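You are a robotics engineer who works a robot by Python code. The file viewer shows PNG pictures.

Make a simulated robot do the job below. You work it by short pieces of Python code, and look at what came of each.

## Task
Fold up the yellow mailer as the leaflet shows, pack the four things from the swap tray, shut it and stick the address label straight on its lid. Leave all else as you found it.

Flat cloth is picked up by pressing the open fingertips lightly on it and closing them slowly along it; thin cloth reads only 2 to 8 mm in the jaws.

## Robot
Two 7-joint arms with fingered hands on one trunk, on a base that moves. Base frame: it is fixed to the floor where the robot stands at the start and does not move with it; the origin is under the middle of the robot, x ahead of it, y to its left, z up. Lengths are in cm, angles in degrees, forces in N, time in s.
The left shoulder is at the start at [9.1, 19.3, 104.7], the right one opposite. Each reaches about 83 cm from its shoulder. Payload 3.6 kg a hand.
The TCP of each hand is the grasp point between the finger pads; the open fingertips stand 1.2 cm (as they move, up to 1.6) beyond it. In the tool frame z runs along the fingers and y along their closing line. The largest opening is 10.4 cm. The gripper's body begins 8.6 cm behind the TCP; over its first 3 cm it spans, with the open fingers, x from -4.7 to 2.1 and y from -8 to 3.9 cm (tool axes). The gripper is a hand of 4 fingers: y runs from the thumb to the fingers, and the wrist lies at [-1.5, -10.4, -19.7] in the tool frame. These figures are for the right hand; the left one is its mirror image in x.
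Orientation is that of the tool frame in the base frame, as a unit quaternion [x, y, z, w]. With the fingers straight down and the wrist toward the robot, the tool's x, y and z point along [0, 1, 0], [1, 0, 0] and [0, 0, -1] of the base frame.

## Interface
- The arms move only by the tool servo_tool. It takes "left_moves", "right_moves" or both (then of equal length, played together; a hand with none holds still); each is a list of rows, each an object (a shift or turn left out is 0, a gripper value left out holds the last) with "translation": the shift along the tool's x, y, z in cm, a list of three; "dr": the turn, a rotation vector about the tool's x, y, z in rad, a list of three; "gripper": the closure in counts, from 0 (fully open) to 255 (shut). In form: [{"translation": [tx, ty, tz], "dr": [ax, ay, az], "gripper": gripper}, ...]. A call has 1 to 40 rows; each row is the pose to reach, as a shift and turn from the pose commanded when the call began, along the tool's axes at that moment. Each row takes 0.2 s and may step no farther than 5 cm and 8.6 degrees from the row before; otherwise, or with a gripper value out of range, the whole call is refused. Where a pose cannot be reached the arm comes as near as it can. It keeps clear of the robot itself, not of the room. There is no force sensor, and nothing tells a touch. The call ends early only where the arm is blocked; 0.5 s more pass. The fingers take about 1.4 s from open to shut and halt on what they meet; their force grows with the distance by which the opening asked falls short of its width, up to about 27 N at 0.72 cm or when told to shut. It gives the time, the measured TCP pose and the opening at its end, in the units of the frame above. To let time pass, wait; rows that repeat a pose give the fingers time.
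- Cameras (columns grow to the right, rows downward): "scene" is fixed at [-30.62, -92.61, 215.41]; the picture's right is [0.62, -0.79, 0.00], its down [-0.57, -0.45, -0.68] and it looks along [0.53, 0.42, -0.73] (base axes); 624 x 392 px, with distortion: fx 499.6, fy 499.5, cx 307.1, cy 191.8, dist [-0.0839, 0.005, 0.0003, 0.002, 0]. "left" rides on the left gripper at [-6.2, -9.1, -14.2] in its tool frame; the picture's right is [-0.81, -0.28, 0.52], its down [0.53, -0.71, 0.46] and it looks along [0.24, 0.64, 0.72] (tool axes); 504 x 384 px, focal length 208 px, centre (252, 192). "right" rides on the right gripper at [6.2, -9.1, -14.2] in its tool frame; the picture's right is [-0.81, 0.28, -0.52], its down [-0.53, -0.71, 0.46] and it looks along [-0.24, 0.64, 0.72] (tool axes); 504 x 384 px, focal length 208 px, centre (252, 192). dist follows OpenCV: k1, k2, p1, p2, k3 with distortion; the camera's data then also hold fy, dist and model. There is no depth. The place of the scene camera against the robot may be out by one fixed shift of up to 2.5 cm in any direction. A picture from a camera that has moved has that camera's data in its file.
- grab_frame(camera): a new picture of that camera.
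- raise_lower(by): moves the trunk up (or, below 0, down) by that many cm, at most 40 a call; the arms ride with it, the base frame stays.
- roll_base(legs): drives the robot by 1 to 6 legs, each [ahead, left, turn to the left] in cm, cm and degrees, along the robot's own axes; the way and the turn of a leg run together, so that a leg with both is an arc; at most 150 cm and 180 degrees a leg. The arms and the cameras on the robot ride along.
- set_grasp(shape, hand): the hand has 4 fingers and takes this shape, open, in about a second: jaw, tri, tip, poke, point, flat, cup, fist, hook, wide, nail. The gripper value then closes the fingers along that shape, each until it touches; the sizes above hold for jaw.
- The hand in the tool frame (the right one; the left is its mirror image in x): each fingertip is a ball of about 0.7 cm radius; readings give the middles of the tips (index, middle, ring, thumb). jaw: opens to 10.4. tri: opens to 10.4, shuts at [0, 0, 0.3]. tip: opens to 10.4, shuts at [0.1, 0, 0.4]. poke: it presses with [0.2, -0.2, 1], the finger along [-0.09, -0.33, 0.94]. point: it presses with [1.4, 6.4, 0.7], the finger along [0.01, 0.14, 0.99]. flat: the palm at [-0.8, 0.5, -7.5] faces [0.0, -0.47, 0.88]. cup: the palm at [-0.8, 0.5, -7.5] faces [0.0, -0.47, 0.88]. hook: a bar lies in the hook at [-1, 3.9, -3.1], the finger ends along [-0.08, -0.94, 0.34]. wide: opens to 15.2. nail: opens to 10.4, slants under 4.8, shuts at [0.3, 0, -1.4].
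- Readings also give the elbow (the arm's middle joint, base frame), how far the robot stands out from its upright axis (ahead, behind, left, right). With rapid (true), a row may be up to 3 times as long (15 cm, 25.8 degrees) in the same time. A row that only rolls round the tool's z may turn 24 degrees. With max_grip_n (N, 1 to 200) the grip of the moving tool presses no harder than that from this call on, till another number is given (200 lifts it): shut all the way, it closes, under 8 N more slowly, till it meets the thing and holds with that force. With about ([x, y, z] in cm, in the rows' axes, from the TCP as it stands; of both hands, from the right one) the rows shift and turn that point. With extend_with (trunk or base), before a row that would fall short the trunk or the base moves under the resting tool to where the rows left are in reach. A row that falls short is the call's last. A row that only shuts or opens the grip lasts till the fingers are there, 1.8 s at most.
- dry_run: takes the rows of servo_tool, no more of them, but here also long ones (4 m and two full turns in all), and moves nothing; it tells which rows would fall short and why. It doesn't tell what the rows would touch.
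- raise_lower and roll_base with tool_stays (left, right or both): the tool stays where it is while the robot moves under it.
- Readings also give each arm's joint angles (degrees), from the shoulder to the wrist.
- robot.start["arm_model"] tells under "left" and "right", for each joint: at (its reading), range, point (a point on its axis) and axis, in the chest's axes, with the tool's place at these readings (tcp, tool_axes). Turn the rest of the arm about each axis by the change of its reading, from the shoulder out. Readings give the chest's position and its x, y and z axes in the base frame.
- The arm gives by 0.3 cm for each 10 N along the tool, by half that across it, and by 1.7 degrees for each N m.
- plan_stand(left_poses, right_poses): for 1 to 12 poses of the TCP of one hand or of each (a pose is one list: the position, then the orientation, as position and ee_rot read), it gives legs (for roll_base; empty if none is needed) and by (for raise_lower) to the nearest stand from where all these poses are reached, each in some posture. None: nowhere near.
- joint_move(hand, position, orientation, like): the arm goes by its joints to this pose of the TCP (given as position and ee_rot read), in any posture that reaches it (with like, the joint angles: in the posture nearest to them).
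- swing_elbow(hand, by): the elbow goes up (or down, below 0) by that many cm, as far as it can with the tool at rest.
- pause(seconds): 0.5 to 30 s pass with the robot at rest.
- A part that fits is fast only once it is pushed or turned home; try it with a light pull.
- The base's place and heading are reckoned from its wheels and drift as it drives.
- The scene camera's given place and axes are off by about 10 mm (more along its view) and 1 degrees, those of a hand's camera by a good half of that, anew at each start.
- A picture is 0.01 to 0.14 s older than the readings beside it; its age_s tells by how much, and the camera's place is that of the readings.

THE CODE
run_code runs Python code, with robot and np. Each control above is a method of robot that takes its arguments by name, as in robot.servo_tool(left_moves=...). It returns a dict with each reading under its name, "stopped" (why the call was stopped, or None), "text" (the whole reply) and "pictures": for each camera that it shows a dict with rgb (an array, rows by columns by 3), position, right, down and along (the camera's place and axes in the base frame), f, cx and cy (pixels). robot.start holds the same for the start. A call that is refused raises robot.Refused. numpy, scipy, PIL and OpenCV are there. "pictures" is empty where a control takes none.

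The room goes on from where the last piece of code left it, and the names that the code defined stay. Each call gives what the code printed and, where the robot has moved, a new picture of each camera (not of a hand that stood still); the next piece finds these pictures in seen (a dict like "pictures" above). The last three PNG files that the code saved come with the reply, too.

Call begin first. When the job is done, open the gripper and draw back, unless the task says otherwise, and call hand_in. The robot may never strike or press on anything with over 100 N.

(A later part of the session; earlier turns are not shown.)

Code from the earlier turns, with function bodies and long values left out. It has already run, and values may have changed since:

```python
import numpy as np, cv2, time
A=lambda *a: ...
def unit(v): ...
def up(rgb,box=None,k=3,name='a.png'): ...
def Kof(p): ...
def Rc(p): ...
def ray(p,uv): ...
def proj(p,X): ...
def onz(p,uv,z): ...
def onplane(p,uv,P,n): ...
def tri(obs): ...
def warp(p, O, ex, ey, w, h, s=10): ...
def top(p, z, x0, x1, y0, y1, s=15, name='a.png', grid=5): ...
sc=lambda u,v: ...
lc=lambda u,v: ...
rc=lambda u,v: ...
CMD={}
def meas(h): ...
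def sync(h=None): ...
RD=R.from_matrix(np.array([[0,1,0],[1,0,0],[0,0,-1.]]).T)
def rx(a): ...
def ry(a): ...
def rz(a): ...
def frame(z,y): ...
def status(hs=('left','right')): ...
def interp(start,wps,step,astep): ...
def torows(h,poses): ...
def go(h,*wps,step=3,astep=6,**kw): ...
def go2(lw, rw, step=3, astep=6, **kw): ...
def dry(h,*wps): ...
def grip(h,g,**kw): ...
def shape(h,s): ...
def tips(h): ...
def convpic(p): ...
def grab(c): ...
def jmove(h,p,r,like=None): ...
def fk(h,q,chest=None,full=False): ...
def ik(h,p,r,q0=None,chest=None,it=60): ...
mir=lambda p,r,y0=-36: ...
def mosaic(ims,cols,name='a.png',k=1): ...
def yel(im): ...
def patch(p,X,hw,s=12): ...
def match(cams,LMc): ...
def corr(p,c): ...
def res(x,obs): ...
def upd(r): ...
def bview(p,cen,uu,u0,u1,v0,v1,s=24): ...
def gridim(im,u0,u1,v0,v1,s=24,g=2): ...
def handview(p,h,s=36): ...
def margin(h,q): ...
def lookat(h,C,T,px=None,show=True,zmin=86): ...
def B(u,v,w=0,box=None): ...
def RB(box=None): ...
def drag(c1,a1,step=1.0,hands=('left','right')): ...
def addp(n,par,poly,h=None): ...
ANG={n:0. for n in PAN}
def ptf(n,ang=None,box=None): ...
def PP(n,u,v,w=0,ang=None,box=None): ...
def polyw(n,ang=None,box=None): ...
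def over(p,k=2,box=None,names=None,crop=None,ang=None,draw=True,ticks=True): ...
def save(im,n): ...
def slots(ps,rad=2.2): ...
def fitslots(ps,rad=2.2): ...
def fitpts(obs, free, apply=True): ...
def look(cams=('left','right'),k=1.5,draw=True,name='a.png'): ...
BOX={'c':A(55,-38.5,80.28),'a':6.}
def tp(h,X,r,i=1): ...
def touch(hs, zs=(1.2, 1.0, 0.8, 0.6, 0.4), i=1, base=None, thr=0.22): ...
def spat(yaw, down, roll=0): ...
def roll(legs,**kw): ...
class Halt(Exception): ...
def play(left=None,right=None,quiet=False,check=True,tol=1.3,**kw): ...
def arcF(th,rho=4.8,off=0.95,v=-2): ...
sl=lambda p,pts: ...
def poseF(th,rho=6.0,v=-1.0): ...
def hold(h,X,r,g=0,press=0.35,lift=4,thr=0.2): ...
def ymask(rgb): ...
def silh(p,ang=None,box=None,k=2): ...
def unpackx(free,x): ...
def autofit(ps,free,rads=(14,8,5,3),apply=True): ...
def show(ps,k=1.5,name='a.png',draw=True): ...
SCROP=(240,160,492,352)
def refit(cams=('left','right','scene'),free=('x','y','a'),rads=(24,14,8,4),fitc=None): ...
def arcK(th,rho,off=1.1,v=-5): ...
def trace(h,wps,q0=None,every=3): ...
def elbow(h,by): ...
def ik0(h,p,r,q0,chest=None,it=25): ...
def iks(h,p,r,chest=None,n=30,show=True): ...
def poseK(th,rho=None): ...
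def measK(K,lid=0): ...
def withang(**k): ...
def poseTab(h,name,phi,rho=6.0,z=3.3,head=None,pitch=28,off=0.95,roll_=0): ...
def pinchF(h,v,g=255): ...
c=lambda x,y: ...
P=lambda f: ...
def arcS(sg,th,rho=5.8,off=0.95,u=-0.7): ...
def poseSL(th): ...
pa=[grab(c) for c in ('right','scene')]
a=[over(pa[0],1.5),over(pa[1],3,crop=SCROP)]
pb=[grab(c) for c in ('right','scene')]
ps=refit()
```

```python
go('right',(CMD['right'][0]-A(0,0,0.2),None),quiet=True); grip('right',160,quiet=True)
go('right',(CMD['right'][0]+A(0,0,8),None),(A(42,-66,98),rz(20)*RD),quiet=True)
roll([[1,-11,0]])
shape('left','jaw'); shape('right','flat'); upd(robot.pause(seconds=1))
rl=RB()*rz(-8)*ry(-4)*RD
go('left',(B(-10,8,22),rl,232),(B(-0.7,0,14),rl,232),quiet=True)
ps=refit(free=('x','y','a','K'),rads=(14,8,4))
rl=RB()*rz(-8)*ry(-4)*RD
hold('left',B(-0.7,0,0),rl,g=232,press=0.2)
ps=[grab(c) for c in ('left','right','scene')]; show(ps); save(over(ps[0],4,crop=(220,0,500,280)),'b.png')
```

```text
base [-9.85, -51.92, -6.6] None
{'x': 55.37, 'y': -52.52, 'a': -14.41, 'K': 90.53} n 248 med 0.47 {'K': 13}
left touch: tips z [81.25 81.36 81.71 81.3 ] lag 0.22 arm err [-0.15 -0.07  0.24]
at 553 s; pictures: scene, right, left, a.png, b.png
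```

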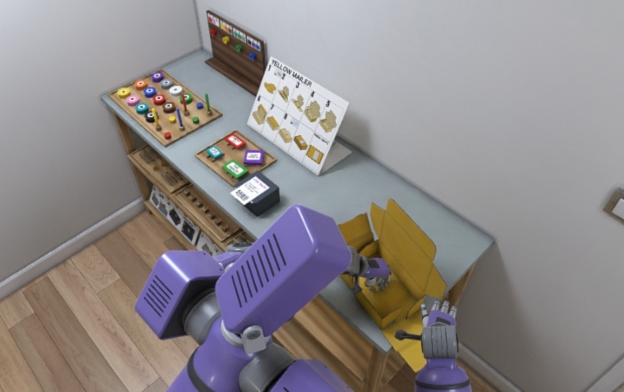

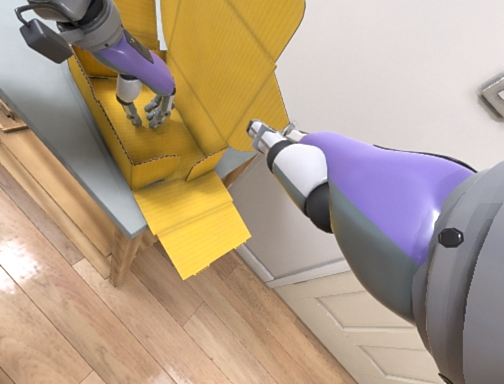

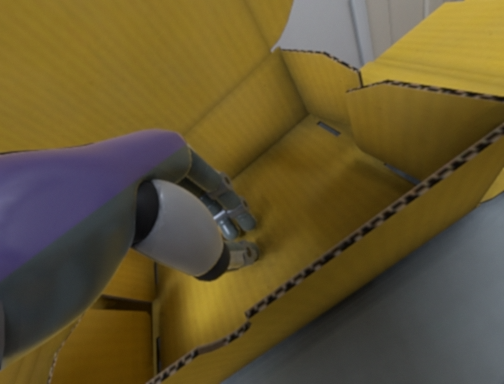

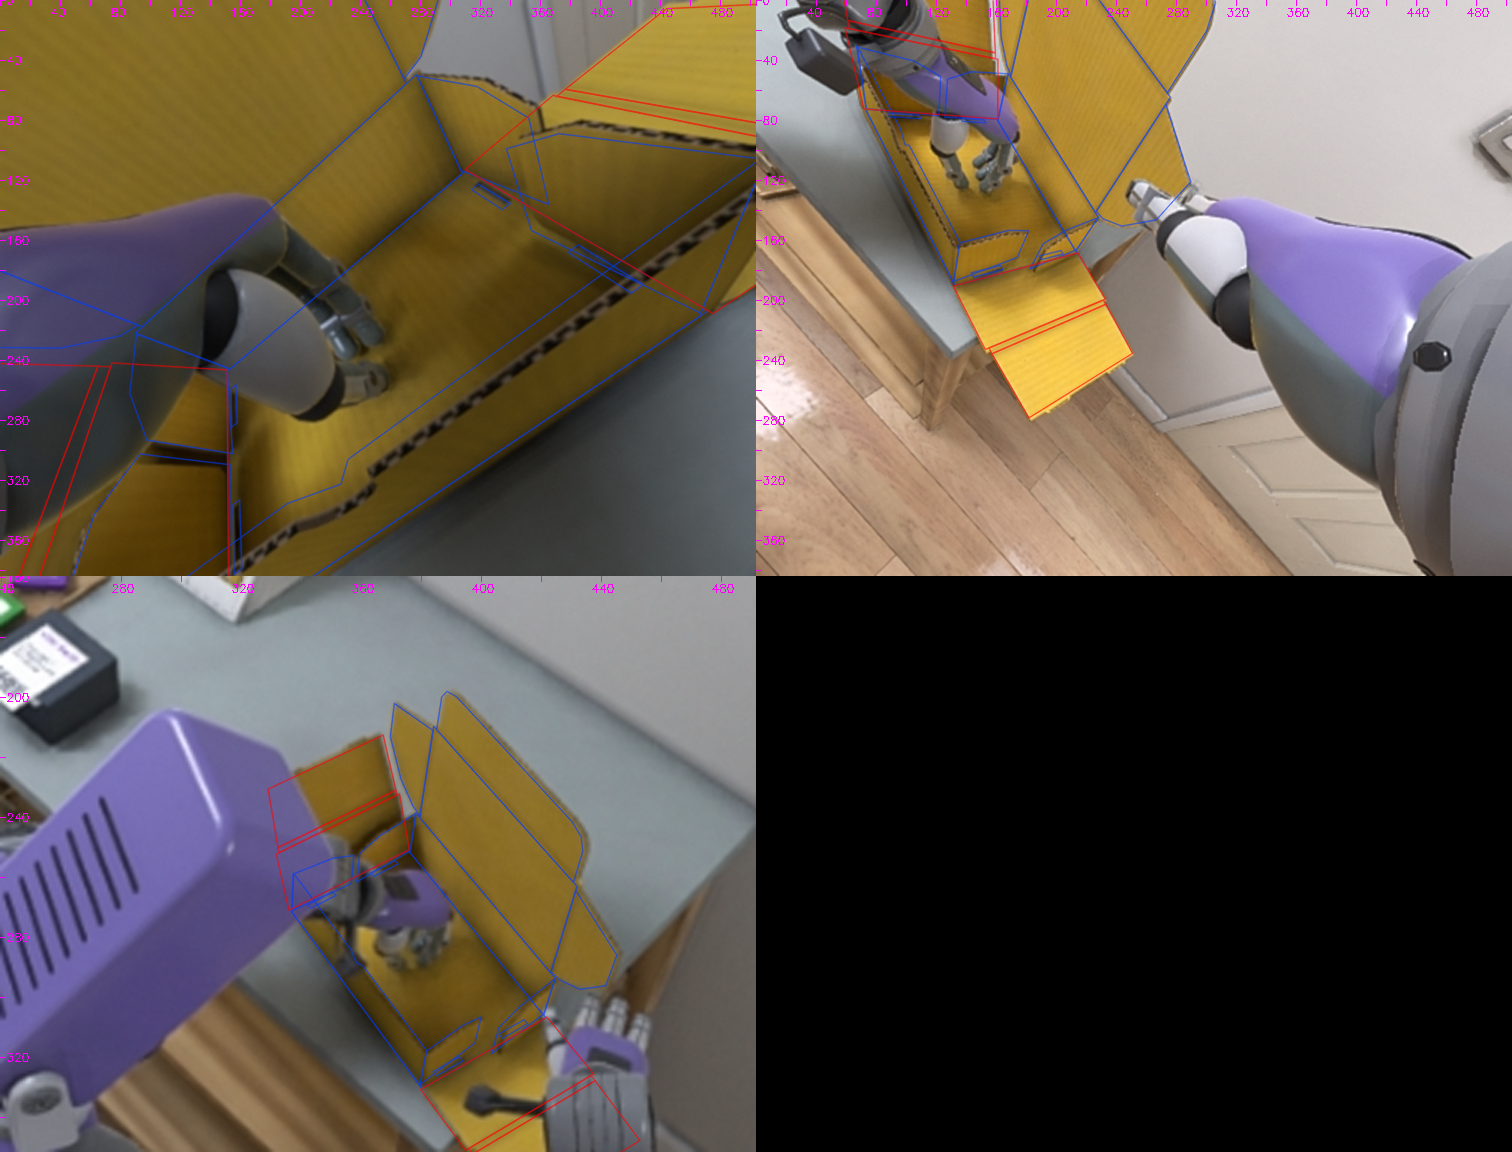

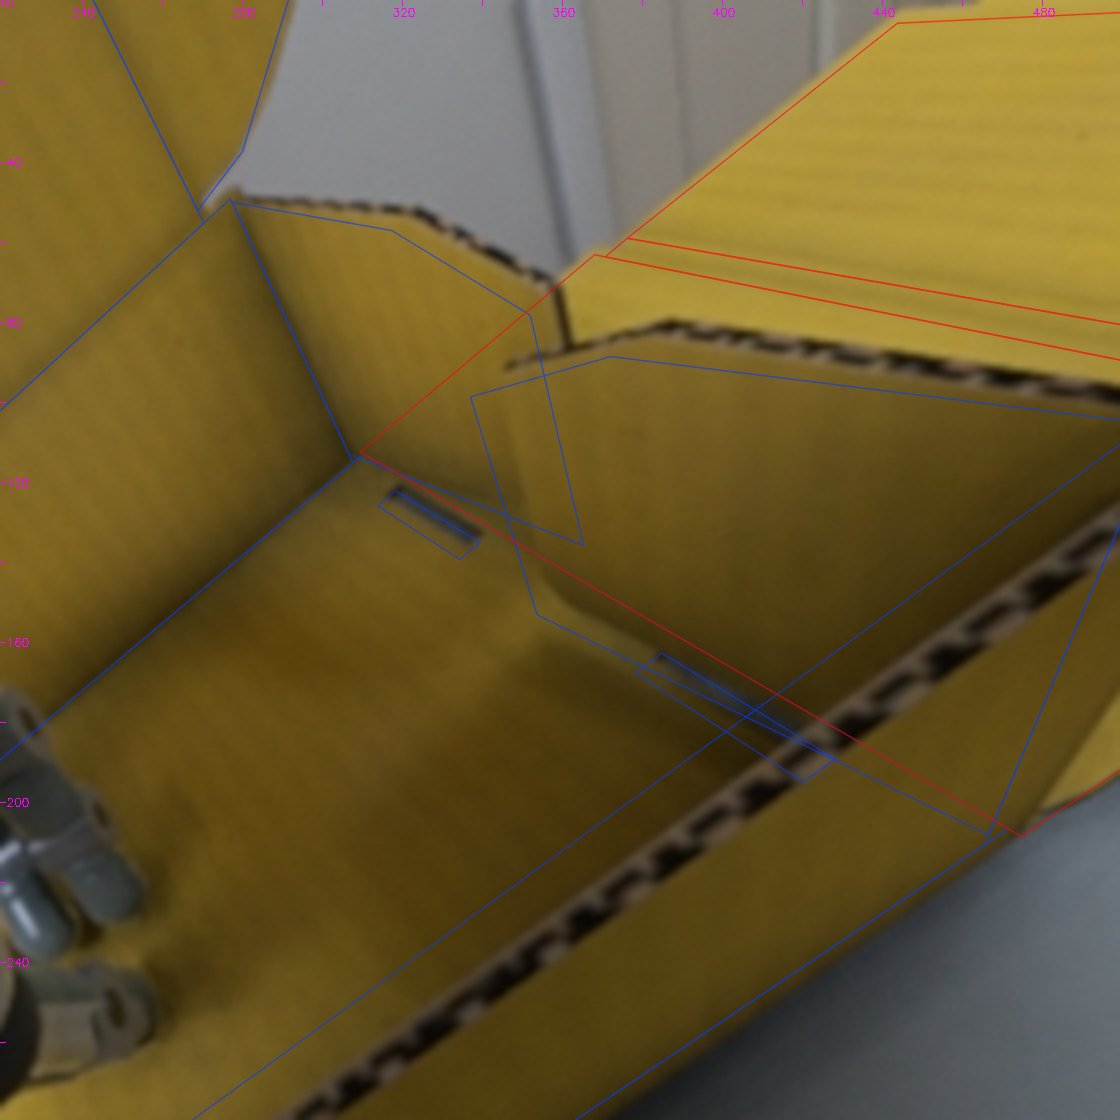

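```python
P=lambda f:poseTab('right','KtR',f,rho=4.7,head=125-(f-60)*0.55)
go('right',tp('right',B(2,-25,13),spat(60,28)),(P(55)[0]+A(0,-2,3),P(55)[1]),P(55),step=2,quiet=True)
go('right',*[P(f) for f in range(60,122,5)],step=1.0)
upd(robot.pause(seconds=6))
go('right',(CMD['right'][0]+RB().apply((0,-6,0.5)),None),step=1.0,quiet=True)
rf=spat(BOX['a']+40,25)
go('right',tp('right',B(-8,-21,6),spat(50,25)),tp('right',B(-12,-15,5.5),rf,2),tp('right',B(-11,-5,5.5),rf,2),step=2,quiet=True)
go('right',tp('right',B(-8.6+0.15,-3,5.5),rf,2),step=0.6,quiet=True); upd(robot.pause(seconds=2))
go('right',tp('right',B(-11,-6,5.5),rf,2),tp('right',B(-12,-17,5.5),rf,2),step=1.5,quiet=True)
ANG.update(KtR=92,F=88)
ps=[grab(c) for c in ('left','right','scene')]; show(ps); save(over(ps[0],4,crop=(220,0,500,280)),'b.png')
```

```text
Traceback (most recent call last):
  File "code69", line 3, in <module>
    go('right',tp('right',B(2,-25,13),spat(60,28)),(P(55)[0]+A(0,-2,3),P(55)[1]),P(55),step=2,quiet=True)
    ~~^^^^^^^^^^^^^^^^^^^^^^^^^^^^^^^^^^^^^^^^^^^^^^^^^^^^^^^^^^^^^^^^^^^^^^^^^^^^^^^^^^^^^^^^^^^^^^^^^^^
  File "code26", line 12, in play
    if 'every row is in reach' not in d['text'] or 'short' in d['text']: raise Halt('DRY (of %d rows): '%n+d['text'])
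                                                                         ^^^^^^^^^^^^^^^^^^^^^^^^^^^^^^^^^^^^^^^^^^^^
Halt: DRY (of 18 rows): right hand would fall short: row 15, 16, 17, 18 (row 15: the arm is stretched; short by 0.6 cm and 2.0 degrees; the last pose is in reach with the trunk moved by -10.0 cm; with extend_with the robot looks for a place from which the rows are in reach)
right fingertips at the last pose, as now bent (base frame): [[44.8, -76.3, 84.2], [46.7, -74.6, 83.6], [49.1, -74.9, 84.1], [43.2, -80.8, 86.4]]
at 553 s; pictures: scene
```

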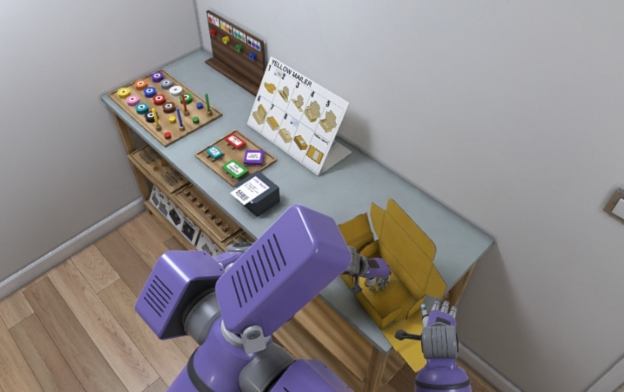

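```python
P=lambda f:poseTab('right','KtR',f,rho=4.7,head=92-(f-60)*0.18)
go('right',tp('right',B(2,-25,13),spat(60,28)),(P(55)[0]+A(0,-2,3),P(55)[1]),P(55),step=2,quiet=True)
go('right',*[P(f) for f in range(60,122,5)],step=1.0)
upd(robot.pause(seconds=6))
go('right',(CMD['right'][0]+RB().apply((0,-6,0.5)),None),step=1.0,quiet=True)
rf=spat(BOX['a']+40,25)
go('right',tp('right',B(-8,-21,6),spat(50,25)),tp('right',B(-12,-15,5.5),rf,2),tp('right',B(-11,-5,5.5),rf,2),step=2,quiet=True)
go('right',tp('right',B(-8.6+0.15,-3,5.5),rf,2),step=0.6,quiet=True); upd(robot.pause(seconds=2))
go('right',tp('right',B(-11,-6,5.5),rf,2),tp('right',B(-12,-17,5.5),rf,2),step=1.5,quiet=True)
ANG.update(KtR=92,F=88)
ps=[grab(c) for c in ('left','right','scene')]; show(ps); save(over(ps[0],4,crop=(220,0,500,280)),'b.png')
```

```text
right pos [ 50.47 -72.41  81.84] err [-0.21 -0.01  0.13] roterr [-0.11  0.02 -0.08] w 9.59 q [61.9, 38.2, -24.1, 90.2, 72.6, -79.9, -45.0]
t 559.8 stopped None
Traceback (most recent call last):
  File "code70", line 8, in <module>
    go('right',tp('right',B(-8,-21,6),spat(50,25)),tp('right',B(-12,-15,5.5),rf,2),tp('right',B(-11,-5,5.5),rf,2),step=2,quiet=True)
    ~~^^^^^^^^^^^^^^^^^^^^^^^^^^^^^^^^^^^^^^^^^^^^^^^^^^^^^^^^^^^^^^^^^^^^^^^^^^^^^^^^^^^^^^^^^^^^^^^^^^^^^^^^^^^^^^^^^^^^^^^^^^^^^^
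  File "code26", line 12, in play
    if 'every row is in reach' not in d['text'] or 'short' in d['text']: raise Halt('DRY (of %d rows): '%n+d['text'])
                                                                         ^^^^^^^^^^^^^^^^^^^^^^^^^^^^^^^^^^^^^^^^^^^^
Halt: DRY (of 21 rows): right hand would fall short: row 12, 13, 14, 15, 16, 17, 18, 19, 20, 21 (row 12: joint 4 at its end (1 is at the shoulder); short by 0.5 cm and 1.0 degrees; another posture of the arm reaches the last pose; with extend_with the robot looks for a place from which the rows are in reach)
right fingertips at the last pose, as now bent (base frame): [[34.6, -55.4, 85.9], [36.4, -57.1, 85.5], [36.2, -59.5, 85.8], [29.9, -54.0, 87.9]]
at 568 s; pictures: scene, right
```

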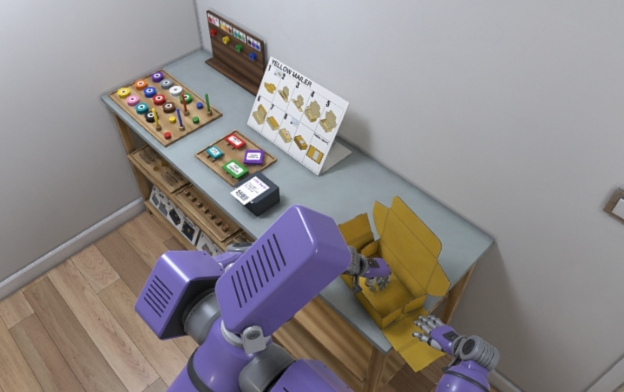

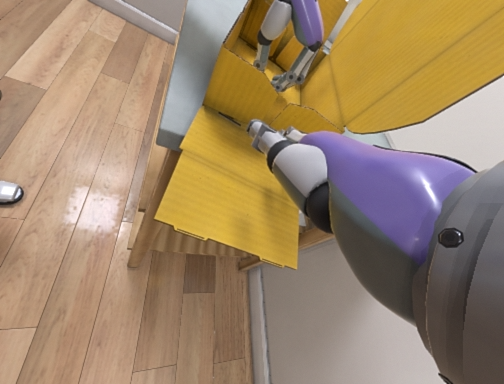

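```python
rf=spat(BOX['a']+66,18)
go('right',tp('right',B(-8,-21,6),spat(55,22)),tp('right',B(-10.8,-15,5.5),rf,2),tp('right',B(-10.5,-4,5.5),rf,2),step=2,quiet=True)
go('right',tp('right',B(-8.6+0.2,-3,5.5),rf,2),step=0.6,quiet=True); upd(robot.pause(seconds=2))
go('right',tp('right',B(-10.5,-5,5.5),rf,2),tp('right',B(-10.8,-17,5.5),rf,2),step=1.5,quiet=True)
ANG.update(KtR=92,F=88)
ps=[grab(c) for c in ('left','right','scene')]; autofit(ps,['x','y','a','K'],rads=(8,4)); show(ps); save(over(ps[0],4,crop=(220,0,500,280)),'b.png')
```

```text
{'x': 55.13, 'y': -52.67, 'a': -13.76, 'K': 85.7} n 234 med 0.66 {'K': 7}
at 578 s; pictures: scene, right, a.png, b.png
```

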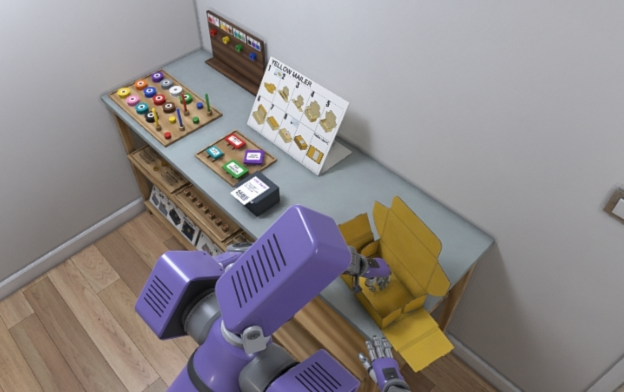

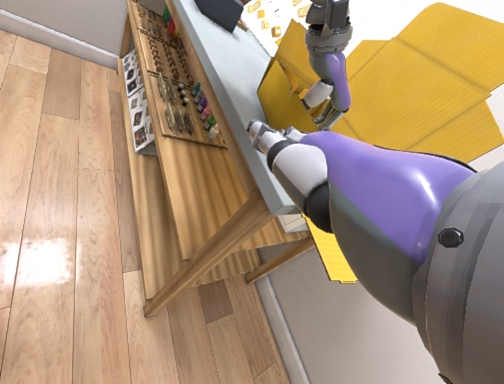

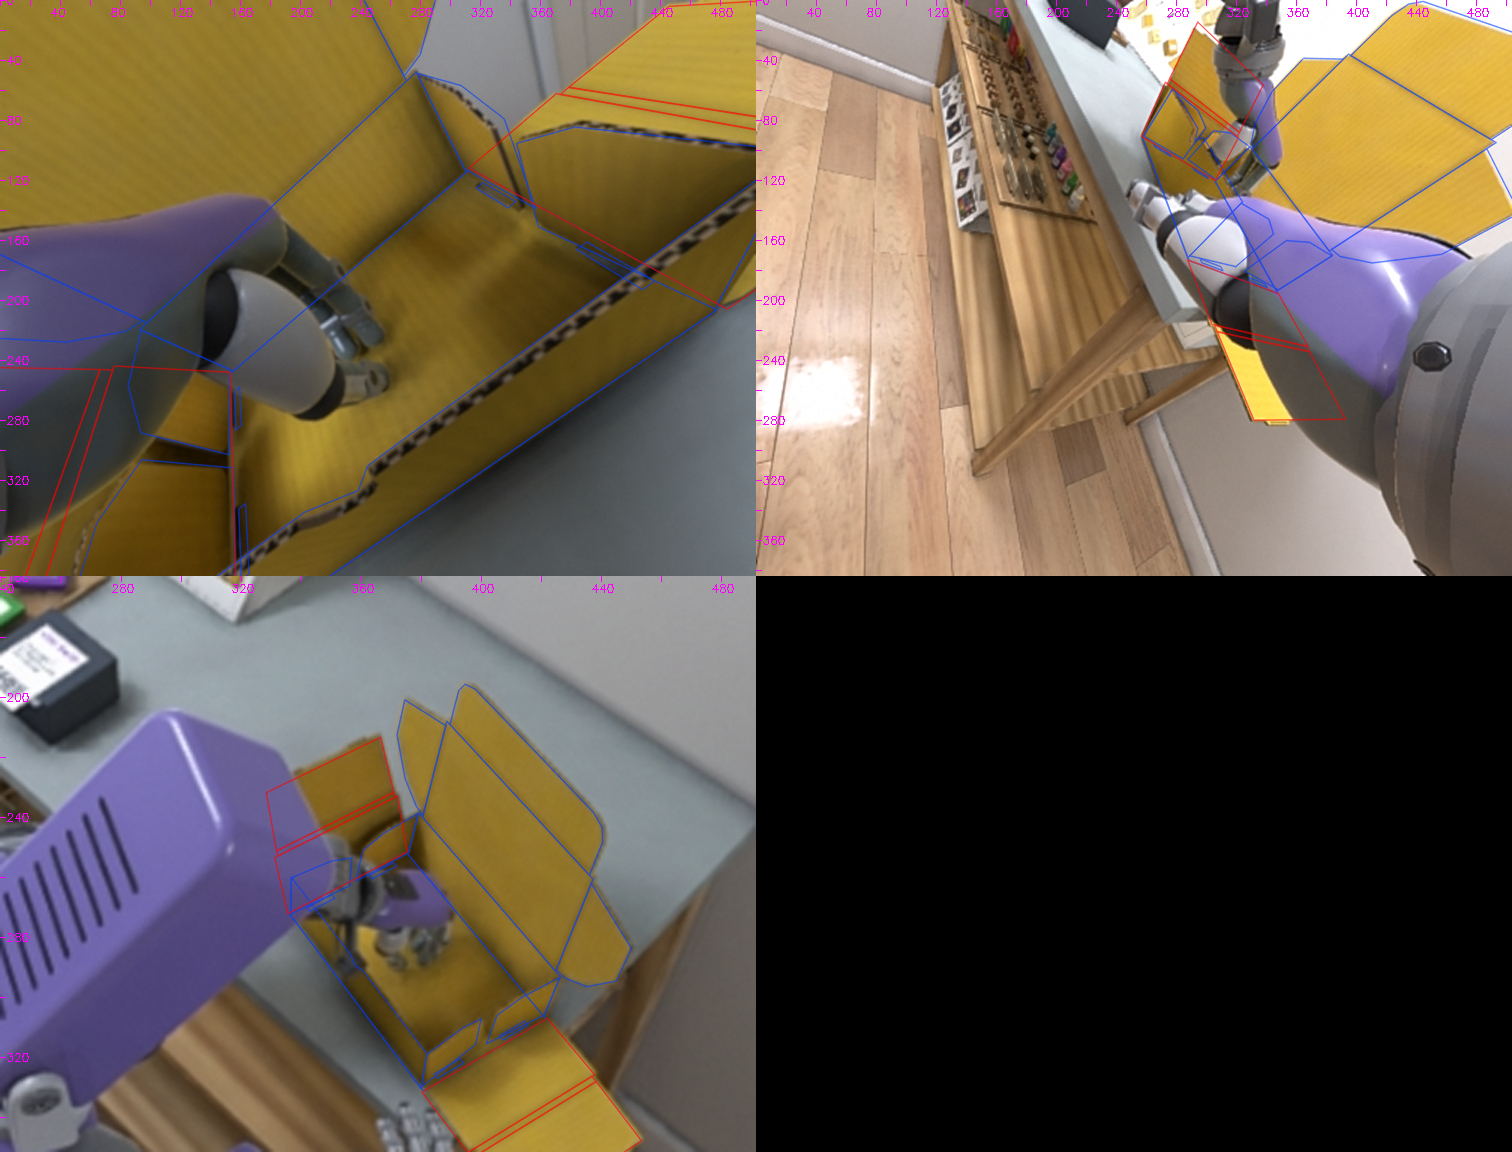

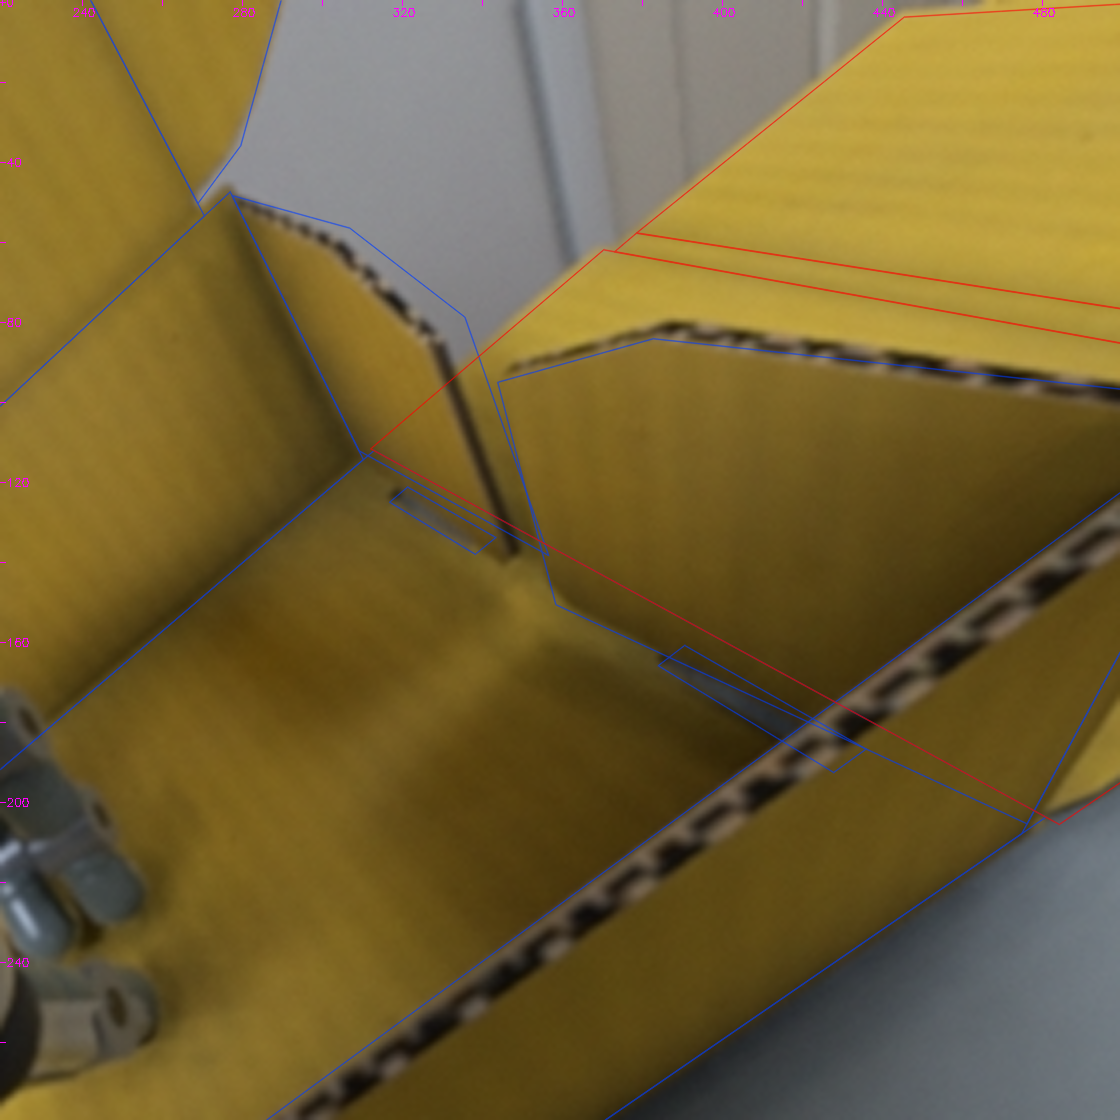

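```python
ANG.update(KtR=98,FtR=95,F=87)
rs=spat(58,3)
go('right',tp('right',A(36,-76,85),spat(58,10)),tp('right',A(36,-76,77),rs),tp('right',A(44,-73,77),rs),tp('right',B(-0.7,-18.5,-3.2),rs),step=2)
print(tips('right'))
def poseSR(th):
    f=min(1,max(0,th)/60); return tp('right',arcS(-1,th,rho=6.2-0.4*f),spat(58+12*f,3+19*min(1,max(0,th-15)/60)))
go('right',*[poseSR(t) for t in range(-10,86,5)],step=1.2)
go('right',*[poseSR(t) for t in (89,92)],step=0.5)
ANG['SR']=91
ps=[grab(c) for c in ('left','right','scene')]; show(ps)
```

```text
right pos [ 44.34 -77.46  70.76] err [-0.14 -0.06 -0.  ] roterr [0.04 0.16 0.1 ] w 9.59 q [29.9, 35.5, -1.1, 82.0, 97.5, -61.6, -81.9]
t 582.6 stopped None
[[ 47.35 -70.29  77.11]
 [ 49.91 -70.53  77.06]
 [ 51.23 -72.44  77.09]
 [ 42.64 -72.66  77.36]]
right pos [ 46.57 -74.95  82.95] err [-0.12  0.08  0.07] roterr [ 0.23 -0.21 -0.16] w 0.0 q [52.3, 46.1, -17.1, 96.7, 84.3, -77.2, -51.5]
t 587.3 stopped None
right pos [ 46.74 -74.55  82.89] err [-0.11 -0.1   0.09] roterr [ 0.46 -0.14  0.1 ] w 0.0 q [52.8, 45.4, -17.6, 96.7, 83.8, -77.0, -51.0]
t 588.3 stopped None
at 588 s; pictures: scene, right, a.png
```

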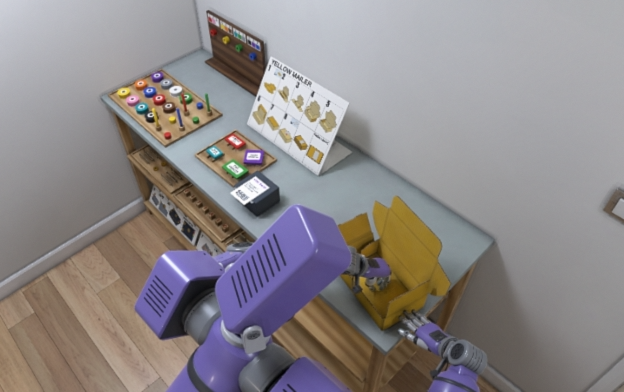

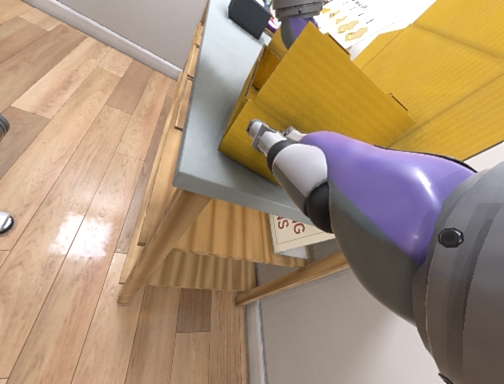

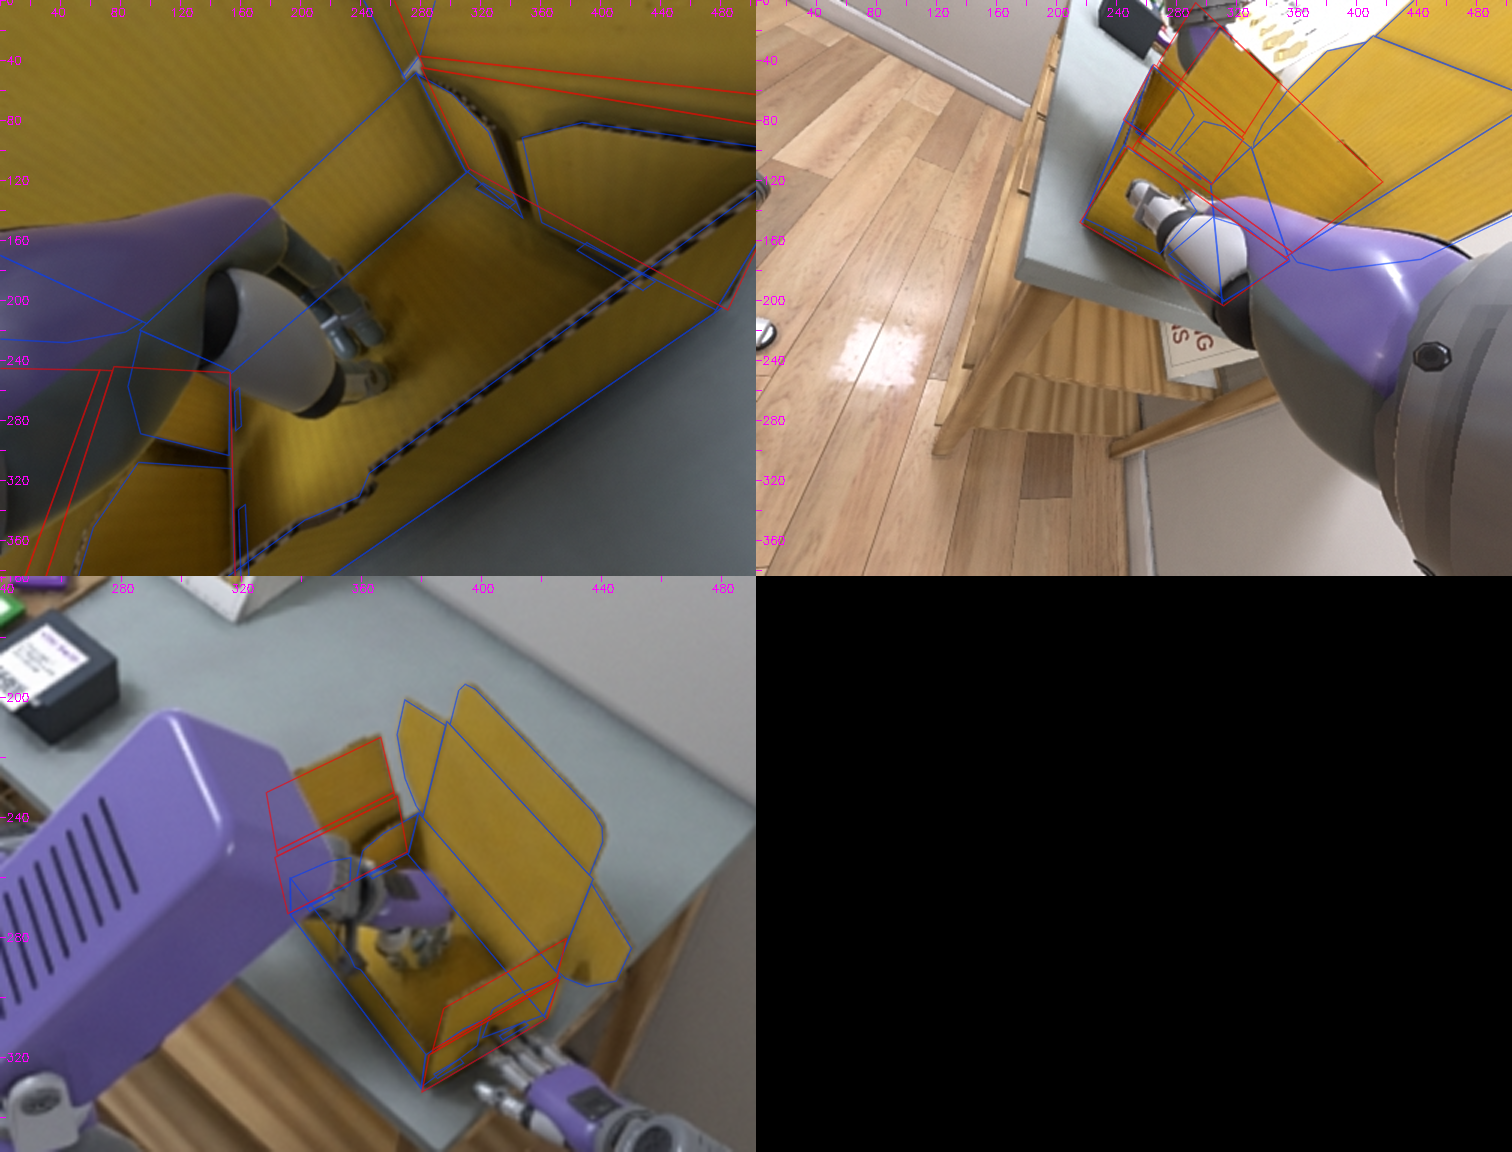

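```python
go('right',poseSR(94),quiet=True)
upd(robot.pause(seconds=8))
go('right',*[poseSR(t) for t in (85,75,65,55)],step=1.0,quiet=True)
go('left',(CMD['left'][0]+A(0,0,2.5),None),quiet=True)
ANG['SR']=68
ps=refit(free=('x','y','a','K','SR'),rads=(10,6,3))
rl=RB()*rz(-8)*ry(-4)*RD
hold('left',B(-0.7,4,0),rl,g=232,press=0.25,lift=3)
def arcI(sg,psi,S=90,rho=5.3,off=0.95,u=-0.5):
    n='IL' if sg>0 else 'IR'; s=n[1]
    m=min(90,psi*0.6)
    return PP(n,u,sg*(20.05+rho),-off,withang(**{'S'+s:S,'M'+s:m,'I'+s:psi-m}))
def poseIR(psi,S=90,rho=5.3): return tp('right',arcI(-1,psi,S,rho),spat(BOX['a']+85,15+35*min(1,max(0,psi)/115)))
go('right',(poseIR(0,55)[0]+A(0,-3,-3),None),poseIR(0,55),step=1.5,quiet=True)
go('right',*[poseIR(max(0,(s-68)*1.0),s) for s in (62,68,74,80,85,90)],*[poseIR(p) for p in range(30,91,6)],step=1.2)
ANG.update(SR=90,MR=52,IR=36)
ps=[grab(c) for c in ('left','right','scene')]; show(ps)
```

```text
{'x': 55.37, 'y': -52.33, 'a': -14.34, 'K': 85.99, 'SR': 70.16} n 286 med 0.38 {'K': 6, 'SR': 25}
left touch: tips z [81.2  81.32 81.67 81.19] lag 0.27 arm err [0.   0.09 0.4 ]
right pos [ 48.84 -68.    89.82] err [0.04 0.07 0.09] roterr [ 0.16 -0.48 -0.22] w 0.0 q [79.2, 35.5, -37.4, 97.7, 69.6, -96.3, -27.2]
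t 611.6 stopped None
at 612 s; pictures: scene, right, left, a.png
```

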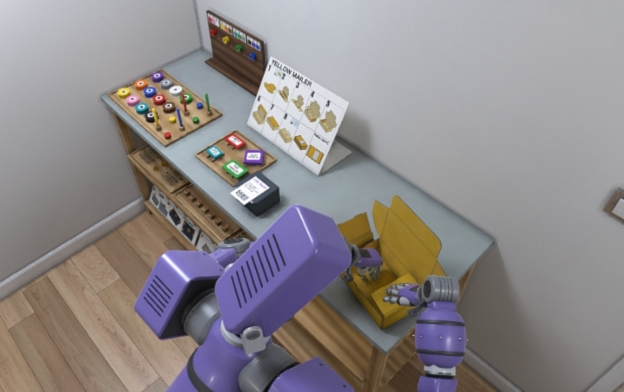

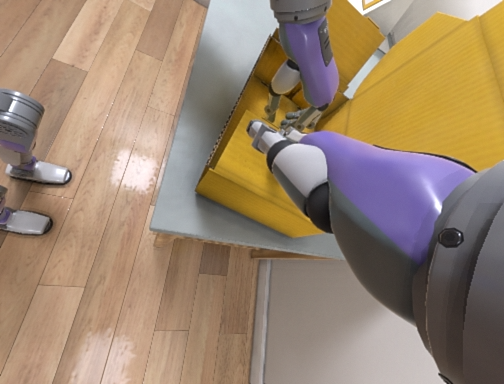

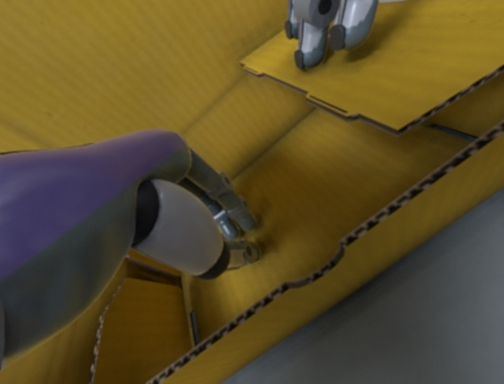

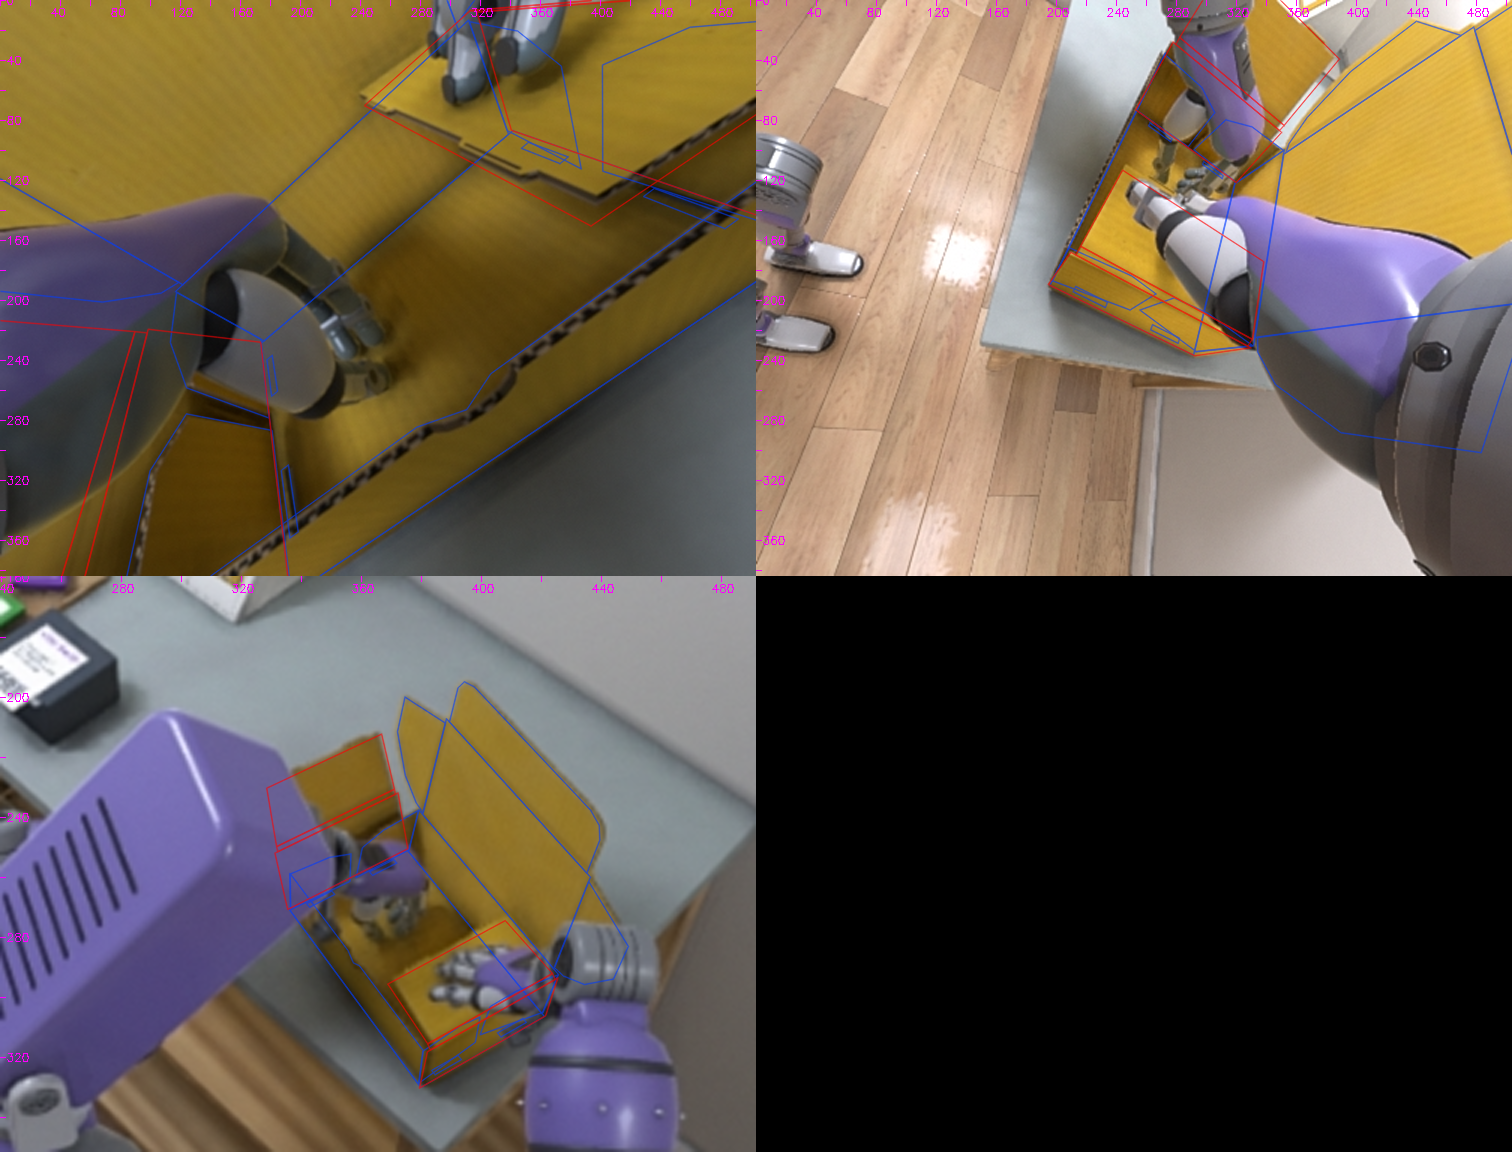

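```python
def poseIR(psi,S=90,rho=5.0): return tp('right',arcI(-1,psi,S,rho),spat(BOX['a']+85,15+40*min(1,max(0,psi)/125)))
go('right',*[poseIR(p) for p in range(96,131,5)],step=1.0)
ANG.update(SR=88,MR=78,IR=50)
ps=[grab(c) for c in ('left','right','scene')]; show(ps); print(tips('right'))
```

```text
right pos [ 48.83 -68.23  88.68] err [-0.06  0.06  0.  ] roterr [ 0.23 -0.36 -0.13] w 0.0 q [85.4, 31.7, -46.7, 92.6, 64.8, -102.8, -24.8]
t 613.5 stopped None
[[ 50.9  -58.63  86.59]
 [ 53.25 -58.75  85.71]
 [ 55.13 -59.98  86.43]
 [ 47.43 -60.16  90.26]]
at 614 s; pictures: scene, right, a.png
```

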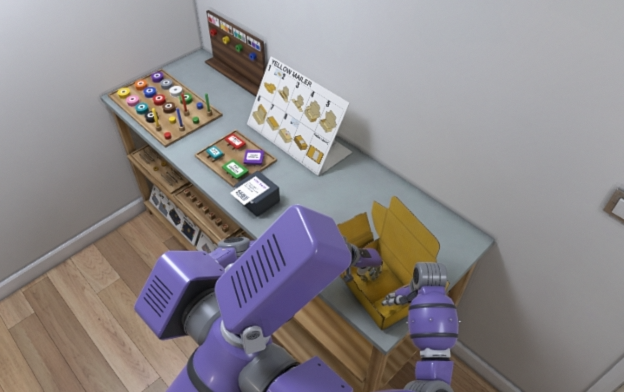

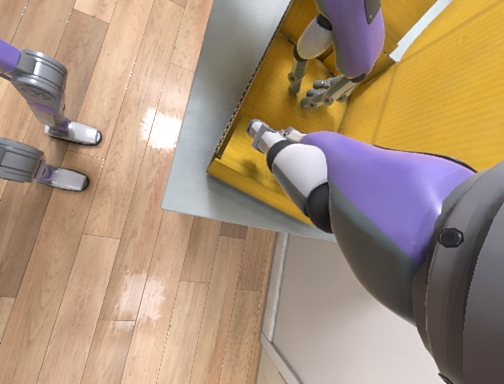

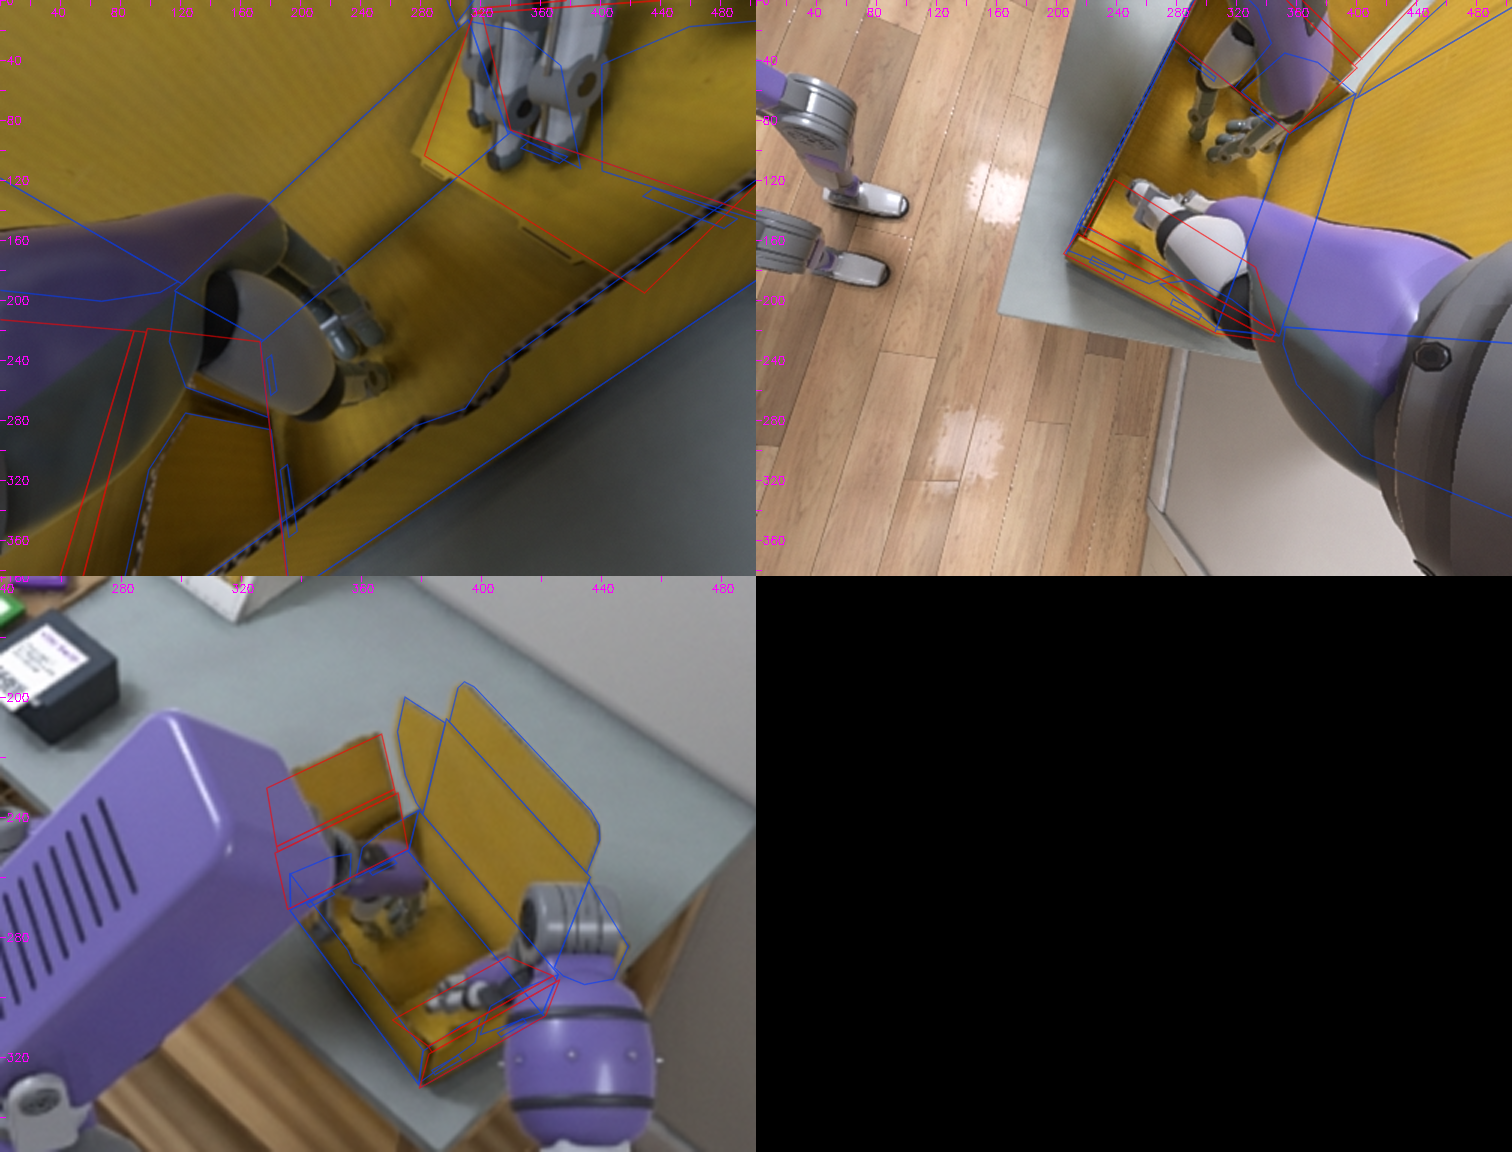

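```python
upd(robot.pause(seconds=8))
go('right',*[poseIR(p) for p in (120,108,96,84,72)],step=1.0,quiet=True)
go('right',tp('right',B(-1,-13,18),spat(BOX['a']+80,35)),tp('right',B(-3,-20,22),spat(BOX['a']+70,28)),step=1.5,quiet=True)
ANG.update(SR=75,MR=45,IR=30)
ps=[grab(c) for c in ('left','right','scene')]; show(ps)
```

```text
at 626 s; pictures: scene, right, a.png
```

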